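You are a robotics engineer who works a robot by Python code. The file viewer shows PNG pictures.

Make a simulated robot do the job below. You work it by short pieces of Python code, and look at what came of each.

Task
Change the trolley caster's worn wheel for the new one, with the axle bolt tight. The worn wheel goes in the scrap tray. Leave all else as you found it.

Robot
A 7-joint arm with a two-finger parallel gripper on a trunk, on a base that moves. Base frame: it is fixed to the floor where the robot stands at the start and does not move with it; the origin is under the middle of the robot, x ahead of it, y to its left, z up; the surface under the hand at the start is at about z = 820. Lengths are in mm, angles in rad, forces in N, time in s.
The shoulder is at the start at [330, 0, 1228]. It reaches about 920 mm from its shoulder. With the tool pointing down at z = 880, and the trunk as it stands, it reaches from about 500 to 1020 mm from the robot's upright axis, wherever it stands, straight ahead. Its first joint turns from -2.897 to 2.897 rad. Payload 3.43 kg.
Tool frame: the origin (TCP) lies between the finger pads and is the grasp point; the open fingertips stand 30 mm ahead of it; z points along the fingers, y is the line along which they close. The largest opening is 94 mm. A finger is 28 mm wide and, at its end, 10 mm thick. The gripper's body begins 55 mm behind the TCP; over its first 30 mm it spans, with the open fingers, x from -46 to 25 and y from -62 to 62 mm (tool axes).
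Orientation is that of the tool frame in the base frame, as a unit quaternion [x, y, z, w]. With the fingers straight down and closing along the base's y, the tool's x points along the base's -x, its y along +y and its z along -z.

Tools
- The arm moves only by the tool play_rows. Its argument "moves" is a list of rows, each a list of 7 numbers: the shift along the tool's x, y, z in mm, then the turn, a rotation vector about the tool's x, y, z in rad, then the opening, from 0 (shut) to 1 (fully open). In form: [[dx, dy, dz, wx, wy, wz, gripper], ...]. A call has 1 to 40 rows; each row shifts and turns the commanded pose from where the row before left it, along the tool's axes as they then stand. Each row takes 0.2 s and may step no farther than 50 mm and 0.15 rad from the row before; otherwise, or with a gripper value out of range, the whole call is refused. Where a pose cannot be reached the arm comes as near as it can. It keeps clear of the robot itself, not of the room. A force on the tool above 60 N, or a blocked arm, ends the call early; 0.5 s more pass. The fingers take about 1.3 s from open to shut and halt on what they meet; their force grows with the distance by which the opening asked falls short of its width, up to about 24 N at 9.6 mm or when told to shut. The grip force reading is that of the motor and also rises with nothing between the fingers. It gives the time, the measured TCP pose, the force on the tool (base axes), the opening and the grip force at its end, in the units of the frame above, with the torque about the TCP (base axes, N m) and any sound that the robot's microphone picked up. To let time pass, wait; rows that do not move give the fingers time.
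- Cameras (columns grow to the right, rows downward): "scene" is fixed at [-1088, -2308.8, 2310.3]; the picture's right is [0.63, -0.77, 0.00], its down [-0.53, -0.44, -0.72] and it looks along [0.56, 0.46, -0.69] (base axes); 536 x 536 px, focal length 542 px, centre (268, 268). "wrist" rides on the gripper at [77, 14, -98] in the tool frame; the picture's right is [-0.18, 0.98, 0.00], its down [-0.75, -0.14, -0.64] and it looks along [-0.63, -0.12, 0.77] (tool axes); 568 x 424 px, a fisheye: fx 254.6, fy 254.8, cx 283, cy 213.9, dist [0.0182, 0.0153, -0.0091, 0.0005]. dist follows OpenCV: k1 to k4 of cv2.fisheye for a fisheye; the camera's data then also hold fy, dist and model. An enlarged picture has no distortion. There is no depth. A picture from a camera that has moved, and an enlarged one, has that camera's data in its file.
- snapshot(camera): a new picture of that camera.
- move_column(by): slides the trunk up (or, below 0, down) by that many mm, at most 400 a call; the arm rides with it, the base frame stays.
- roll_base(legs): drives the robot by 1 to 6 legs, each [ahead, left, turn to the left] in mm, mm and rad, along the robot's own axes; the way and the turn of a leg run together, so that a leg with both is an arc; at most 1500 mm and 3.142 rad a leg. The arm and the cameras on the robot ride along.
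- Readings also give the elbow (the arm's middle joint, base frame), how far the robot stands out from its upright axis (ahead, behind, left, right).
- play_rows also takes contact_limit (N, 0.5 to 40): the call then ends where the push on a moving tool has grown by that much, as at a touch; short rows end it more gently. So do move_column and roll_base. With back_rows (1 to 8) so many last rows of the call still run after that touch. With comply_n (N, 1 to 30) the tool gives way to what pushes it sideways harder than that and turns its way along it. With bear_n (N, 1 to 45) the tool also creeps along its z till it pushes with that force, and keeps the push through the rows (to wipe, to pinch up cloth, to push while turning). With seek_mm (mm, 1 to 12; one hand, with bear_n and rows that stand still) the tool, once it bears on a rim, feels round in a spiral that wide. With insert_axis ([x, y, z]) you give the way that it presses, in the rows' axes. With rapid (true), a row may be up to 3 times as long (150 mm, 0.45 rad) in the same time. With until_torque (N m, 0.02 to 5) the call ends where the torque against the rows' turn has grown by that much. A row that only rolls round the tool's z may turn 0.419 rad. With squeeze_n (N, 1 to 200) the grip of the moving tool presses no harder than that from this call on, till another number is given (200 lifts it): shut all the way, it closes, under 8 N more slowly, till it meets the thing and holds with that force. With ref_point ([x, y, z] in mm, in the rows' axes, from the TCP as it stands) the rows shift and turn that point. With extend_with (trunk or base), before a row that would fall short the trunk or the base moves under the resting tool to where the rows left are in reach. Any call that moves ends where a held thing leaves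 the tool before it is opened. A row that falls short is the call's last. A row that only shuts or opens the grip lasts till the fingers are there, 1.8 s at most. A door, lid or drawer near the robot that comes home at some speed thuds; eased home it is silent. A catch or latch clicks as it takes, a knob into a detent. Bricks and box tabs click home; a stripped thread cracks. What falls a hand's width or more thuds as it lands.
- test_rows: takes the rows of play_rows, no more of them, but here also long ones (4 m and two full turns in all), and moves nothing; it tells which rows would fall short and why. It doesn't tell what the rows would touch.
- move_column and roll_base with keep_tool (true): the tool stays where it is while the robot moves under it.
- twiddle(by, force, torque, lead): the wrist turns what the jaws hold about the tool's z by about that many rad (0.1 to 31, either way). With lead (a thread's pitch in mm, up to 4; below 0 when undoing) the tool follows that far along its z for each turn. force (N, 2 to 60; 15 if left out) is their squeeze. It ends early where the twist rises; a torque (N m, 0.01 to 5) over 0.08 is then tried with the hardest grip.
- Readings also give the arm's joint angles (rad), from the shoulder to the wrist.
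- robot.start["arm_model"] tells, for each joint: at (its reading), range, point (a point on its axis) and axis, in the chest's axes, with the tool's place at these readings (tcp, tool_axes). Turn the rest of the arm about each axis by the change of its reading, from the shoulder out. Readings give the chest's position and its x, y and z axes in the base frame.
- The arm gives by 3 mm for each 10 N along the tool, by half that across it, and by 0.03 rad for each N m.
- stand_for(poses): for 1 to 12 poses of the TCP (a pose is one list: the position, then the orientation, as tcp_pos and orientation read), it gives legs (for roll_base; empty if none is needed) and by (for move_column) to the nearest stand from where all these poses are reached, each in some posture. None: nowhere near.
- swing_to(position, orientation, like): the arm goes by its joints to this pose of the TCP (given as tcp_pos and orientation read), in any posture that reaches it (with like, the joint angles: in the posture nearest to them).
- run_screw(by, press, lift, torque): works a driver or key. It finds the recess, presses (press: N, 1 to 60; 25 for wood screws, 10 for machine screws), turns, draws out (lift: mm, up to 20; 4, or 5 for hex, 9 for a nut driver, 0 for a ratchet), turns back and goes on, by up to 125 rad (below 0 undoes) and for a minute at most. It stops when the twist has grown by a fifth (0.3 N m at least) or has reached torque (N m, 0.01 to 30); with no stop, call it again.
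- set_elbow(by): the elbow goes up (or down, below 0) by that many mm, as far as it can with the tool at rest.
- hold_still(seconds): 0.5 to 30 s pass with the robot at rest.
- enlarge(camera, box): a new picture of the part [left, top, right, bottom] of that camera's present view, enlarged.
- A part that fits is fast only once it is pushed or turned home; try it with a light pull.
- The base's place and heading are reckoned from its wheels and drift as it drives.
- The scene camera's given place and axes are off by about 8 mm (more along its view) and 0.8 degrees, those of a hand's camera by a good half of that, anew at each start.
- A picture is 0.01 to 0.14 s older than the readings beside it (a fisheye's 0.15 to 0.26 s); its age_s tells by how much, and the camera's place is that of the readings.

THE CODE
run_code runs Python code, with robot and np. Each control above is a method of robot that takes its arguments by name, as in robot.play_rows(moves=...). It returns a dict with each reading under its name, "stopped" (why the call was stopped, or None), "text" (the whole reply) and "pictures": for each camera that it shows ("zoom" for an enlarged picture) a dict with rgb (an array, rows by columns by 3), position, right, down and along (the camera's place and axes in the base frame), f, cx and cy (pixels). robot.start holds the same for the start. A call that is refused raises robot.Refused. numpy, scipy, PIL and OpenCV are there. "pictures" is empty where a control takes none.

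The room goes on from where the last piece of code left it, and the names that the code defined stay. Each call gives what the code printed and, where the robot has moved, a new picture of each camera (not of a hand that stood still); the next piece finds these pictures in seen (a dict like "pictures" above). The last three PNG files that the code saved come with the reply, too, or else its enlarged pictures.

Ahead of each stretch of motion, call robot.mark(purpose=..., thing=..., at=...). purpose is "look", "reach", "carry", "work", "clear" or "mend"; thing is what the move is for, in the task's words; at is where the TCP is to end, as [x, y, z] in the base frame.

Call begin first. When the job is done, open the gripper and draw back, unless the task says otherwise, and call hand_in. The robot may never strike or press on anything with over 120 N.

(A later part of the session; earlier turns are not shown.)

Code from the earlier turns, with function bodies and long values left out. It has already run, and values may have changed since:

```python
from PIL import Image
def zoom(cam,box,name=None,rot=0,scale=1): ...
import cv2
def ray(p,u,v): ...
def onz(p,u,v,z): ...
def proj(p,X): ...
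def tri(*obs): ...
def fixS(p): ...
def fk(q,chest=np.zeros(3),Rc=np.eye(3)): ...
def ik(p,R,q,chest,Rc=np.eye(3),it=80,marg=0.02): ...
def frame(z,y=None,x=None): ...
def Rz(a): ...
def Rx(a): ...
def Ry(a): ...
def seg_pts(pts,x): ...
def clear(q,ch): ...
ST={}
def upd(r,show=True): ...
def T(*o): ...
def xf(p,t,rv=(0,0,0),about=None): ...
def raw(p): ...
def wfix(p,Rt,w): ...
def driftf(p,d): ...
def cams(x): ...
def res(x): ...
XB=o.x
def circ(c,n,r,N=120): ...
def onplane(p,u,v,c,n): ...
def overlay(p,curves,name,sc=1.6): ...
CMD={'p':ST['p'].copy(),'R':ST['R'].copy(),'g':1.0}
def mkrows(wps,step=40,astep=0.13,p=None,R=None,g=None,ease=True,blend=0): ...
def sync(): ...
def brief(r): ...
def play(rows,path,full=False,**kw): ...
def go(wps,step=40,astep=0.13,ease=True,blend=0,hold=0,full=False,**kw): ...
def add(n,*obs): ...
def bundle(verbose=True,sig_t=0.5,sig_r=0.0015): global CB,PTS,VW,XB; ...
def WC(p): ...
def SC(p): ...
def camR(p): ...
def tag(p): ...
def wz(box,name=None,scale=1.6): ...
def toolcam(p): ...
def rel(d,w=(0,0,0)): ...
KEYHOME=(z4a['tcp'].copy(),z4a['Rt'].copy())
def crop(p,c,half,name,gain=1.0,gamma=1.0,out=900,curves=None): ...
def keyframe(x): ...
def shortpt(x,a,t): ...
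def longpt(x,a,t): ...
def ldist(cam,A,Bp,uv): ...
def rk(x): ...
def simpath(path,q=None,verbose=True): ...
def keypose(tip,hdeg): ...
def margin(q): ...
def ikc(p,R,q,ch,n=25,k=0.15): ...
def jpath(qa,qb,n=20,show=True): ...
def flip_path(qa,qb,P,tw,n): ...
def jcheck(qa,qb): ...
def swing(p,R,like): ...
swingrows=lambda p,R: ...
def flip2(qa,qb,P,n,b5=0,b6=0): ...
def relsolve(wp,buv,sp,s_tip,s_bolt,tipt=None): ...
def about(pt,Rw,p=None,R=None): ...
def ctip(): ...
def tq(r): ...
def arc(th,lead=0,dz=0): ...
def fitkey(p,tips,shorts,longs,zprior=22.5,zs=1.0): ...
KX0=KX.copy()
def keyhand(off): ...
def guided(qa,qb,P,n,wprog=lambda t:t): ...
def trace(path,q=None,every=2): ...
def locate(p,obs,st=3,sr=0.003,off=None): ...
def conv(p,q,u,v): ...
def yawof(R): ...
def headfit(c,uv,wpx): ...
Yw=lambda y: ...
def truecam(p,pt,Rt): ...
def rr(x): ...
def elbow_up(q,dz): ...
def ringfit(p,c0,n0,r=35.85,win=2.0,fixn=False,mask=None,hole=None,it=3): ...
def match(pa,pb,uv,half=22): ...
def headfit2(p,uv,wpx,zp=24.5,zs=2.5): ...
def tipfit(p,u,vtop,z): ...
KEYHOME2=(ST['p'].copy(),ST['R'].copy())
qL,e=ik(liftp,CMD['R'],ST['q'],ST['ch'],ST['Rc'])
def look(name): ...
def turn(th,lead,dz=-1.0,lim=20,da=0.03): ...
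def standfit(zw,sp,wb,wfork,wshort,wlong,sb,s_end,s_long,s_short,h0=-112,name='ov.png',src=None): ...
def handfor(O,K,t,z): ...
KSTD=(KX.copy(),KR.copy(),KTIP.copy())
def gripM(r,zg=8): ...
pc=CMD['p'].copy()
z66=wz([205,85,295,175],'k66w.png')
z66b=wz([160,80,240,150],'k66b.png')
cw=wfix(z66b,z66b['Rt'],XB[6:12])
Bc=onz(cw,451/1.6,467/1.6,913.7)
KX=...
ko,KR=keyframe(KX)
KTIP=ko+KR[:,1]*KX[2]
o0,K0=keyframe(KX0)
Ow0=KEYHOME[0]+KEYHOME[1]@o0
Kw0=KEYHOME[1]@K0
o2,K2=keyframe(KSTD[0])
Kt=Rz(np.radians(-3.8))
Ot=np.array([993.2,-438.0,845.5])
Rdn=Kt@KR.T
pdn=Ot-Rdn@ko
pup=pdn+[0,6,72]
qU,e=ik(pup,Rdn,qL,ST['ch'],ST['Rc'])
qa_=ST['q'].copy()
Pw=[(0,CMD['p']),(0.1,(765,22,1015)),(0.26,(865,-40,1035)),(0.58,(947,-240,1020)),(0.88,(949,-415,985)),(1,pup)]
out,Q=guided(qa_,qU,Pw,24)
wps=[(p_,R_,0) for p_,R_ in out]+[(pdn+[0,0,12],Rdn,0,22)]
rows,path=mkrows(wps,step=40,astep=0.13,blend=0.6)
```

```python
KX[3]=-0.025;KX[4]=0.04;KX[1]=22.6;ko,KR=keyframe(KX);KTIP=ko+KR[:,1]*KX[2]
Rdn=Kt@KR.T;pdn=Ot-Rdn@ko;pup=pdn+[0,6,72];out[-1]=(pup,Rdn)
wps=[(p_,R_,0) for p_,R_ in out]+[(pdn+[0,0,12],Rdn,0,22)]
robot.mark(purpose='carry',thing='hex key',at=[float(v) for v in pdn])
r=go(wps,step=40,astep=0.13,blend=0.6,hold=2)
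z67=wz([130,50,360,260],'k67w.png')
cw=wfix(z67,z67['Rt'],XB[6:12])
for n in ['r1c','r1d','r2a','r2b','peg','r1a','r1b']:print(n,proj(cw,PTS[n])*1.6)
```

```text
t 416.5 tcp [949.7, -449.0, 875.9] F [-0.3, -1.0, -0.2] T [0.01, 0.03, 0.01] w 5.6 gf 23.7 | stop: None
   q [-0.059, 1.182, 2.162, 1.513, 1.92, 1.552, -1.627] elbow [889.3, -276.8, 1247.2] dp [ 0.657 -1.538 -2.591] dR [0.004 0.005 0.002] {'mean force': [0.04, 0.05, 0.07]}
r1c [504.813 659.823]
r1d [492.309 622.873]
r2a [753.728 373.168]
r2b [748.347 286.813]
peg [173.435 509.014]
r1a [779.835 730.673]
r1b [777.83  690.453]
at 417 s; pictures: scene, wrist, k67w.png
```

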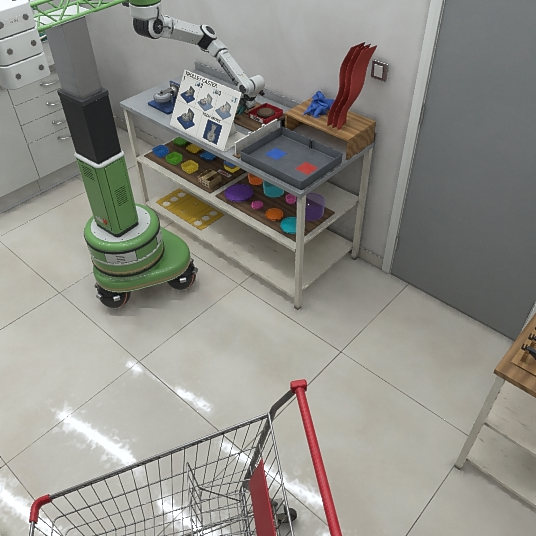

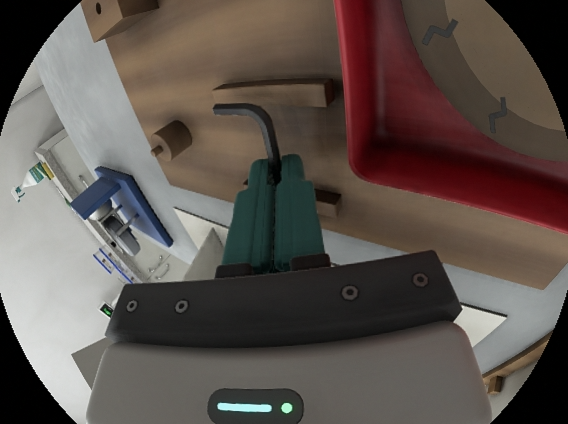

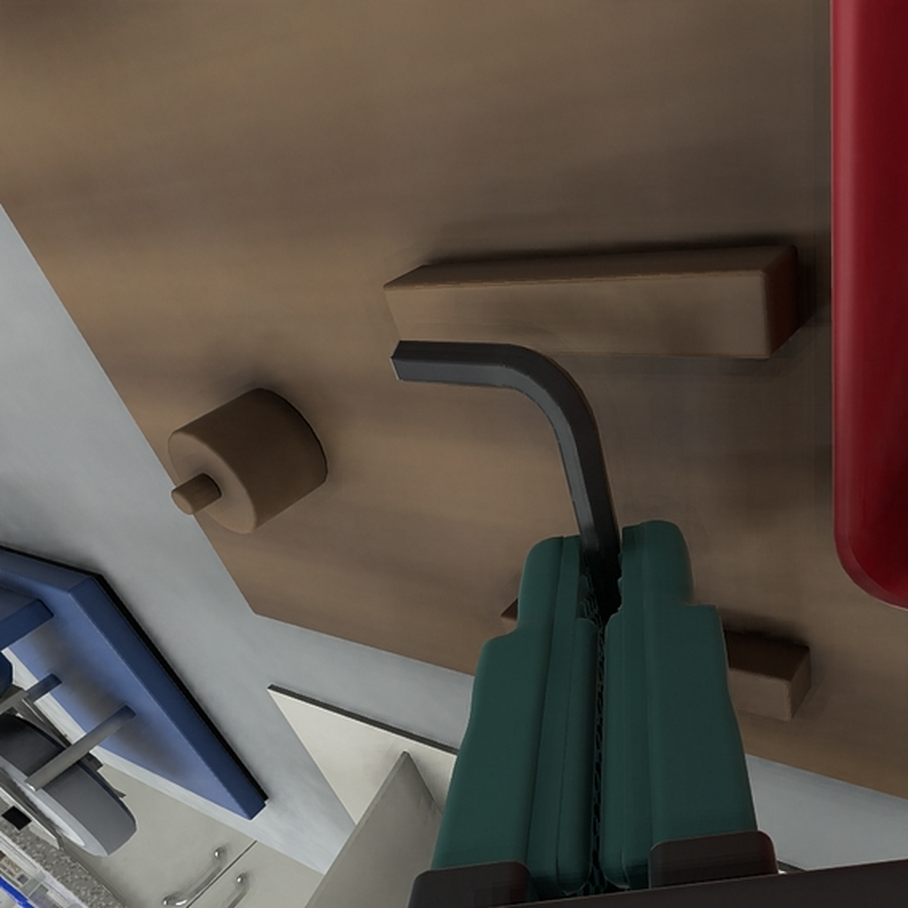

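```python
pt7,Rt7=locate(z67,[('r2a',769,357),('r2b',765,269),('r1a',790,721),('r1b',790,681),('r1d',501,615),('peg',181,501)])
On=pt7+Rt7@ko;print('bend',On,'tip',pt7+Rt7@KTIP,'free end',pt7+Rt7@(ko-KR[:,0]*90))
dxy=np.array([992.5,-438.0])-On[:2];print(dxy)
pl=CMD['p'].copy();dzl=On[2]-847.7
r=go([(pl+[*dxy,-dzl+4],None,0,3),(pl+[*dxy,-dzl-2.5],None,0,1.2)],ease=False,hold=2,contact_limit=3)
gripM(r,23)
z68=wz([170,60,360,240],'k68w.png')
```

```text
pose error [-1.41   1.777  1.888] [ 0.029 -0.104 -0.786] res [ 0.1  0.2 -0.1  0.1  0.5  0.2 -0.3 -0.2 -0.2 -0.1 -0.1 -0.2]
bend [ 991.435 -437.425  857.68 ] tip [ 993.475 -404.576  857.745] free end [ 901.609 -431.848  858.209]
[ 1.065 -0.575]
t 418.7 tcp [948.7, -449.8, 865.6] F [-0.2, -0.2, 0.3] T [0.07, -0.01, 0.02] w 5.6 gf 24.2 | stop: None
   q [-0.047, 1.162, 2.171, 1.473, 1.927, 1.531, -1.614] elbow [885.0, -285.3, 1239.1] dp [-1.409 -1.763 -0.411] dR [-0.     0.002  0.003] {'mean force': [0.08, -0.21, 0.2]}
tool F [ 0.1  0.1 -0.3] couple at pads [ 0.07 -0.01 -0.02]
at 419 s; pictures: scene, wrist, k68w.png
```

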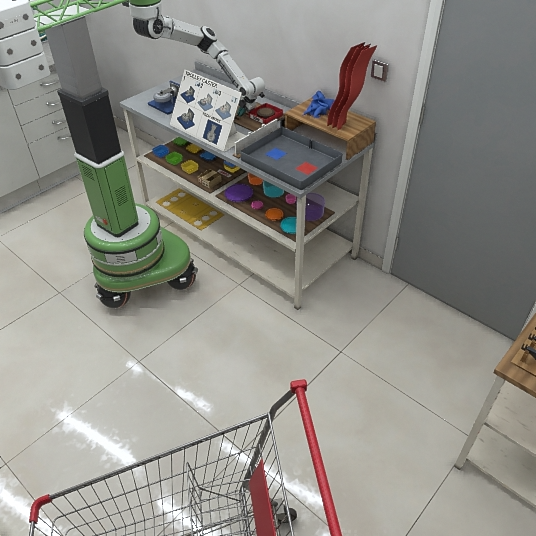

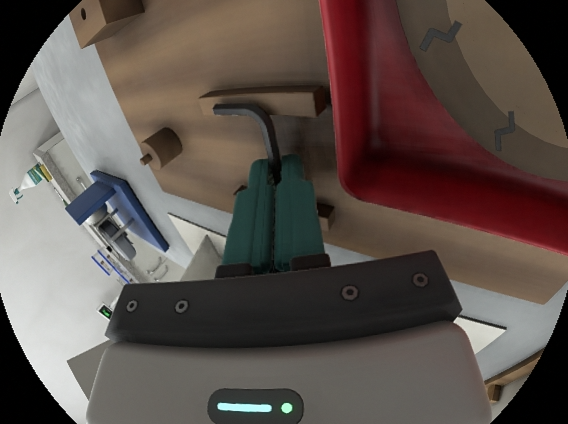

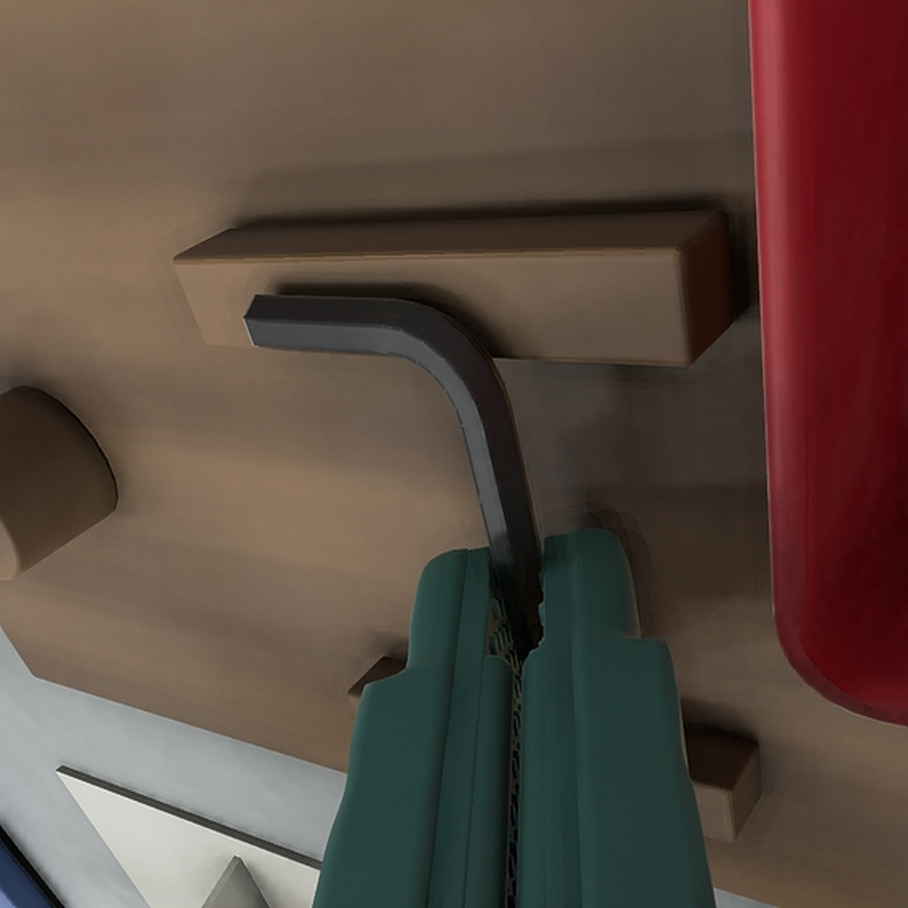

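```python
pt8,Rt8=locate(z68,[('r2a',689,365),('r2b',680,250),('r1a',733,840),('r1b',731,790),('r1d',348,692)])
print('bend',pt8+Rt8@ko,'tip',pt8+Rt8@KTIP,'free end',pt8+Rt8@(ko-KR[:,0]*90),pt8)
tc8=truecam(z68,pt8,Rt8)
print('rail2 left corners',onz(tc8,174/1.6,260/1.6,844.6),onz(tc8,205/1.6,345/1.6,844.6))
print('lowest fingertip',min((pt8+Rt8@np.array([x,17,30]))[2] for x in(-14,14)))
```

```text
pose error [0.352 0.034 1.93 ] [-0.827  0.216 -0.927] res [ 0.2  0.7 -0.1 -0.6  0.2  0.8 -0.6 -0.5  0.2 -0.5]
bend [ 992.11  -437.609  846.079] tip [ 994.168 -404.762  846.104] free end [ 902.288 -431.983  846.64 ] [ 948.12  -447.261  867.331]
rail2 left corners [1002.433 -391.463  844.6  ] [ 991.374 -390.194  844.6  ]
lowest fingertip 832.3765550134351
at 419 s; pictures: none, as the robot has not moved
```

```python
pe=CMD['p'].copy();Re=CMD['R'].copy();pfin=np.array([960.,-445.,1050.])
wE=[(pe-Re[:,2]*14,Re,0.125,7),(pe-Re[:,2]*36,Re,0.125,18),(np.array([951.,-462.,955.]),Re,0.3),(pfin,Re,1.0)]
rows,path=mkrows(wE,g=0.125,step=35,blend=0.4);trace(path,every=1);t_=robot.test_rows(moves=rows);print(t_['text'])
if 'every row is in reach' in t_['text']:
    robot.mark(purpose='clear',thing='hex key',at=[float(v) for v in pfin])
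    r=upd(robot.play_rows(moves=[[0,0,0,0,0,0,0.125]]),False);CMD['g']=0.125;brief(r)
    r=go(wE,step=35,blend=0.4,hold=4)
    print(r['text'])
    z69=wz([150,40,450,260],'k69w.png');s69=zoom('scene',[140,60,300,160],'k69s.png',scale=1.6)
```

```text
[ 950. -450.  869.] [-0.01  0.52 -0.85] [-0.05  1.17  2.17  1.48  1.93  1.53 -1.62] 137 147 835
[ 950. -453.  874.] [-0.01  0.52 -0.85] [-0.05  1.18  2.16  1.49  1.92  1.54 -1.62] 140 144 840
[ 950. -458.  882.] [-0.01  0.52 -0.85] [-0.04  1.19  2.15  1.5   1.91  1.56 -1.63] 143 141 848
[ 950. -465.  896.] [-0.01  0.52 -0.85] [-0.04  1.21  2.13  1.53  1.89  1.58 -1.64] 150 135 863
[ 951. -465.  924.] [-0.01  0.52 -0.85] [-0.06  1.25  2.1   1.6   1.87  1.62 -1.66] 161 124 890
[ 951. -462.  955.] [-0.01  0.52 -0.85] [-0.1   1.3   2.08  1.69  1.84  1.66 -1.68] 173 120 921
[ 954. -456.  986.] [-0.01  0.52 -0.85] [-0.13  1.35  2.05  1.76  1.8   1.7  -1.69] 186 122 952
[ 957. -451. 1016.] [-0.01  0.52 -0.85] [-0.16  1.4   2.01  1.82  1.76  1.74 -1.69] 203 123 983
[ 959. -447. 1039.] [-0.01  0.52 -0.85] [-0.18  1.44  1.98  1.86  1.73  1.76 -1.69] 217 127 1005
[ 960. -445. 1050.] [-0.01  0.52 -0.85] [-0.19  1.45  1.97  1.87  1.71  1.78 -1.69] 224 127 1016
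every row is in reach
t 419.5 tcp [948.9, -450.0, 865.1] F [-0.6, 0.3, -1.1] T [-0.04, -0.02, 0.03] w 11.3 gf 0.1 | stop: None
   q [-0.045, 1.162, 2.171, 1.47, 1.927, 1.531, -1.614] elbow [884.6, -287.0, 1237.8] dp [-1.209 -1.963 -0.911] dR [0.002 0.003 0.001] {'mean force': [-0.16, -0.2, 0.65]}
t 422.4 tcp [959.3, -443.2, 1048.8] F [-0.2, 0.6, -0.4] T [0.01, 0.0, -0.01] w 94.0 gf 0.2 | stop: None
   q [-0.176, 1.491, 1.998, 1.874, 1.679, 1.733, -1.696] elbow [916.1, -237.0, 1356.5] dp [-0.7  1.8 -1.2] dR [0.002 0.003 0.001] {'mean force': [0.17, 0.34, 0.09]}
clock: 422.4
tcp_pos: [959.3, -443.2, 1048.8]
orientation: [0.962, -0.023, -0.011, -0.272]
ft_force: [-0.2, 0.6, -0.4]
mean force: [0.17, 0.34, 0.09]
ft_torque: [0.01, 0.0, -0.01]
gripper_width: 94.0
grasp_force: 0.2
joint angles: [-0.176, 1.491, 1.998, 1.874, 1.679, 1.733, -1.696]
elbow: [916.1, -237.0, 1356.5]
joints allow a turn about the tool's z of: [4.712, -1.222]
trunk travel left (down, up): [-601.0, 9.0]
robot x, y, heading: [219.1, -267.4, 0.002]
stands out: [845.0, 450.0, 323.0, 338.0]
chest position: [550.9, -268.6, 1404.8]
chest axes: [[1.0, 0.0002, -0.0002], [-0.0002, 1.0, 0.0], [0.0002, 0.0, 1.0]]
at 422 s; pictures: scene, wrist, k69w.png, k69s.png
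```

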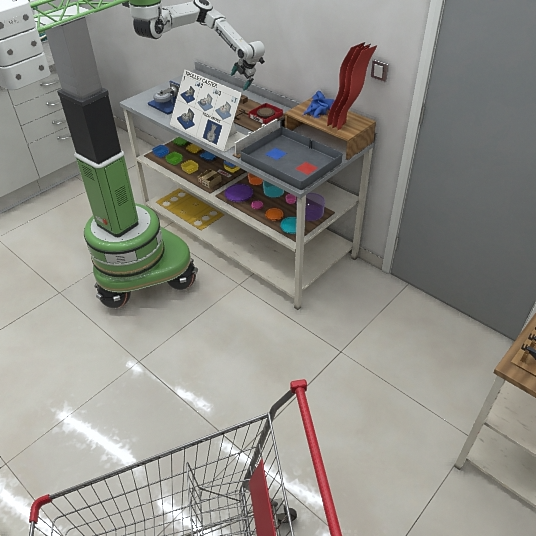

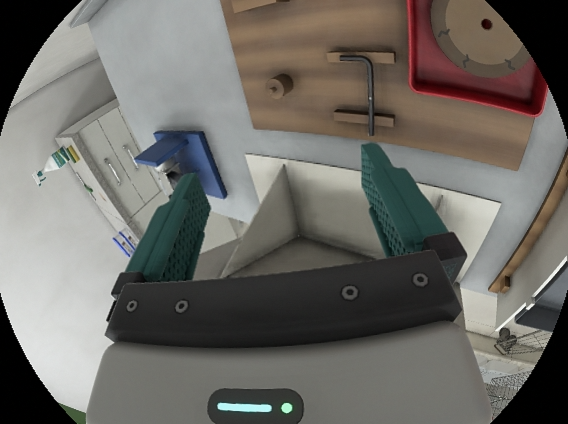

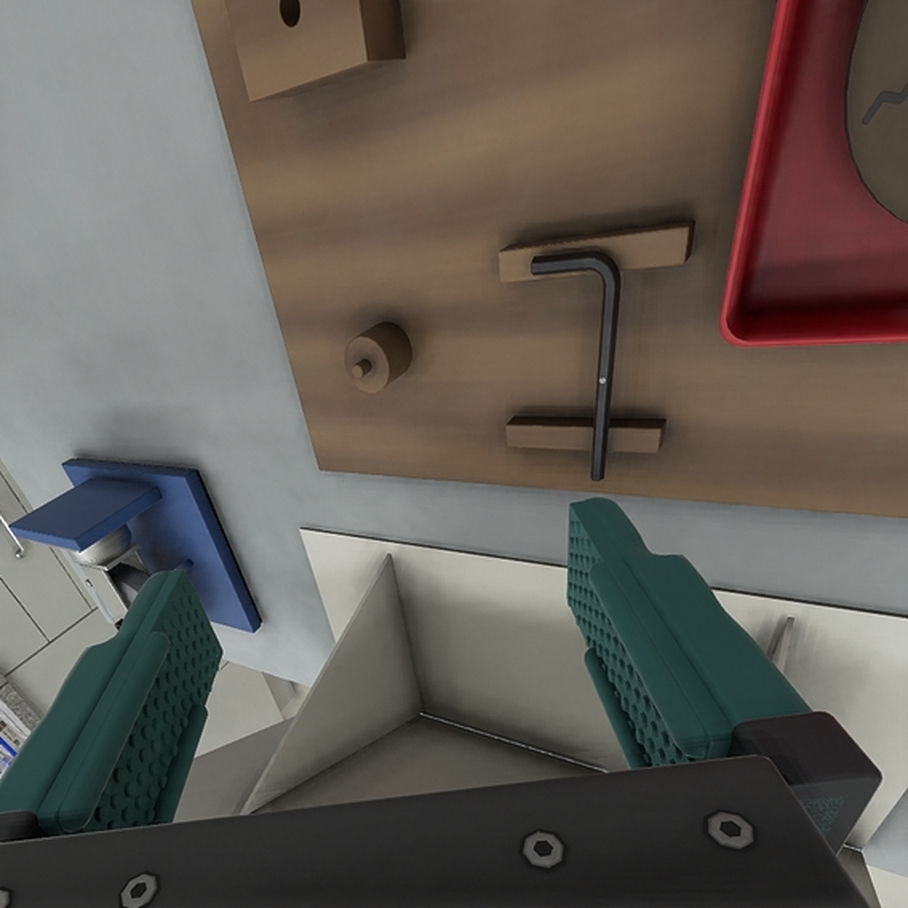

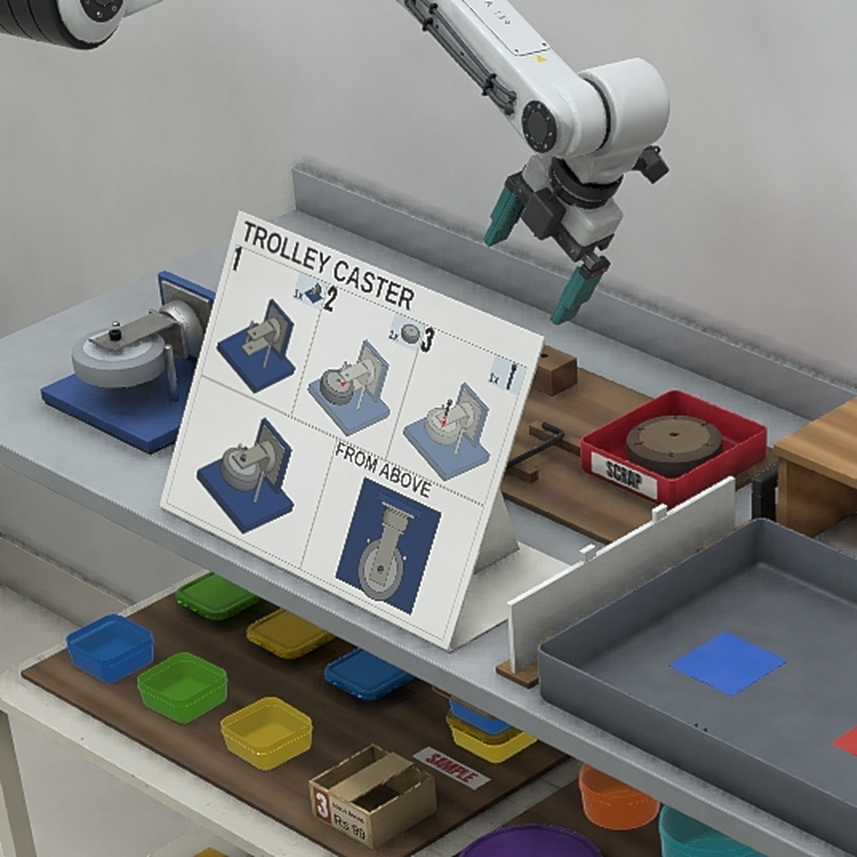

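```python
a_=robot.start['pictures']['scene']['rgb'];b_=robot.snapshot(camera='scene')['pictures']['scene']['rgb']
A_=Image.fromarray(np.uint8(a_)).crop((110,30,400,260)).resize((725,575),Image.BICUBIC);B_=Image.fromarray(np.uint8(b_)).crop((110,30,400,260)).resize((725,575),Image.BICUBIC)
im=Image.new('RGB',(1450,575));im.paste(A_,(0,0));im.paste(B_,(725,0));im.save('cmp.png')
d_=np.abs(cv2.GaussianBlur(np.float32(a_),(0,0),1)-cv2.GaussianBlur(np.float32(b_),(0,0),1)).max(2)
Image.fromarray(np.clip(d_*5,0,255).astype(np.uint8)).resize((900,900)).save('diff.png')
sF=zoom('scene',[150,80,175,105],'final.png',scale=1.6)
```

```text
at 422 s; pictures: cmp.png, diff.png, final.png
```

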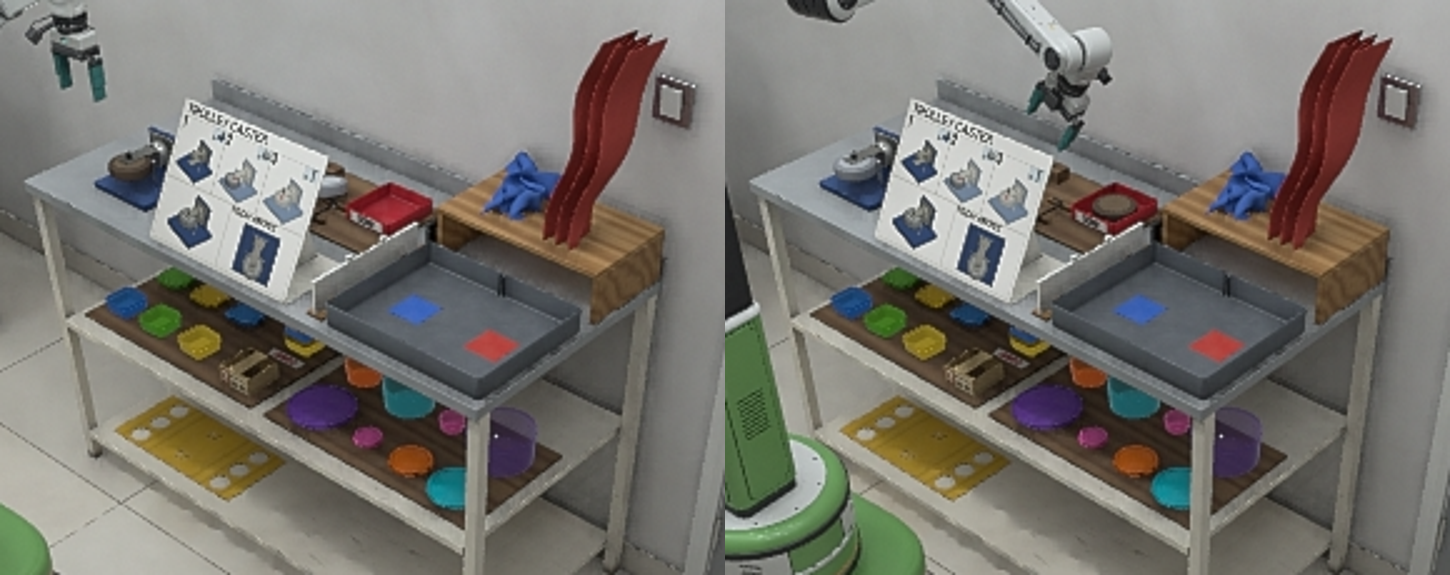

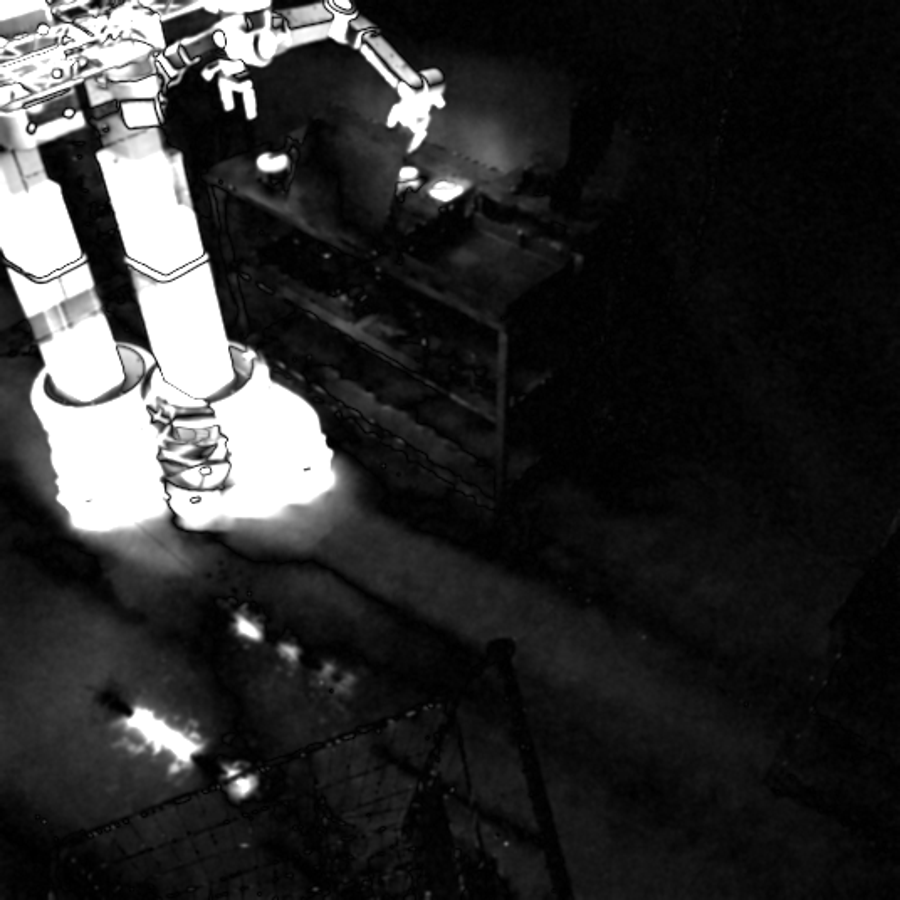

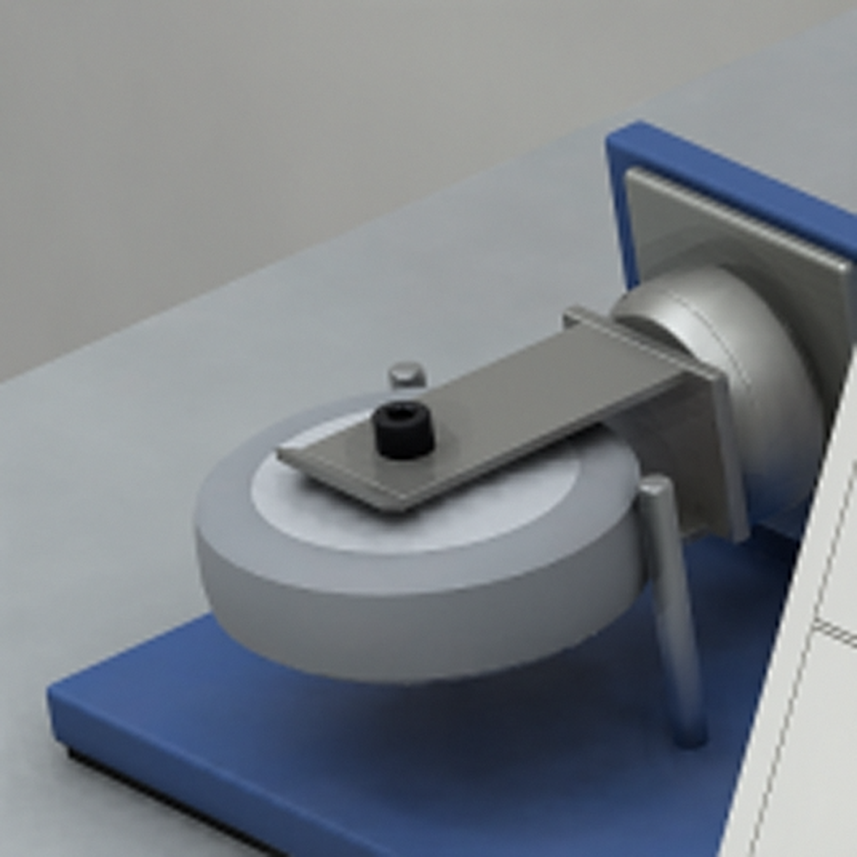

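Request:
hand_in()

```text
Handed in.
```

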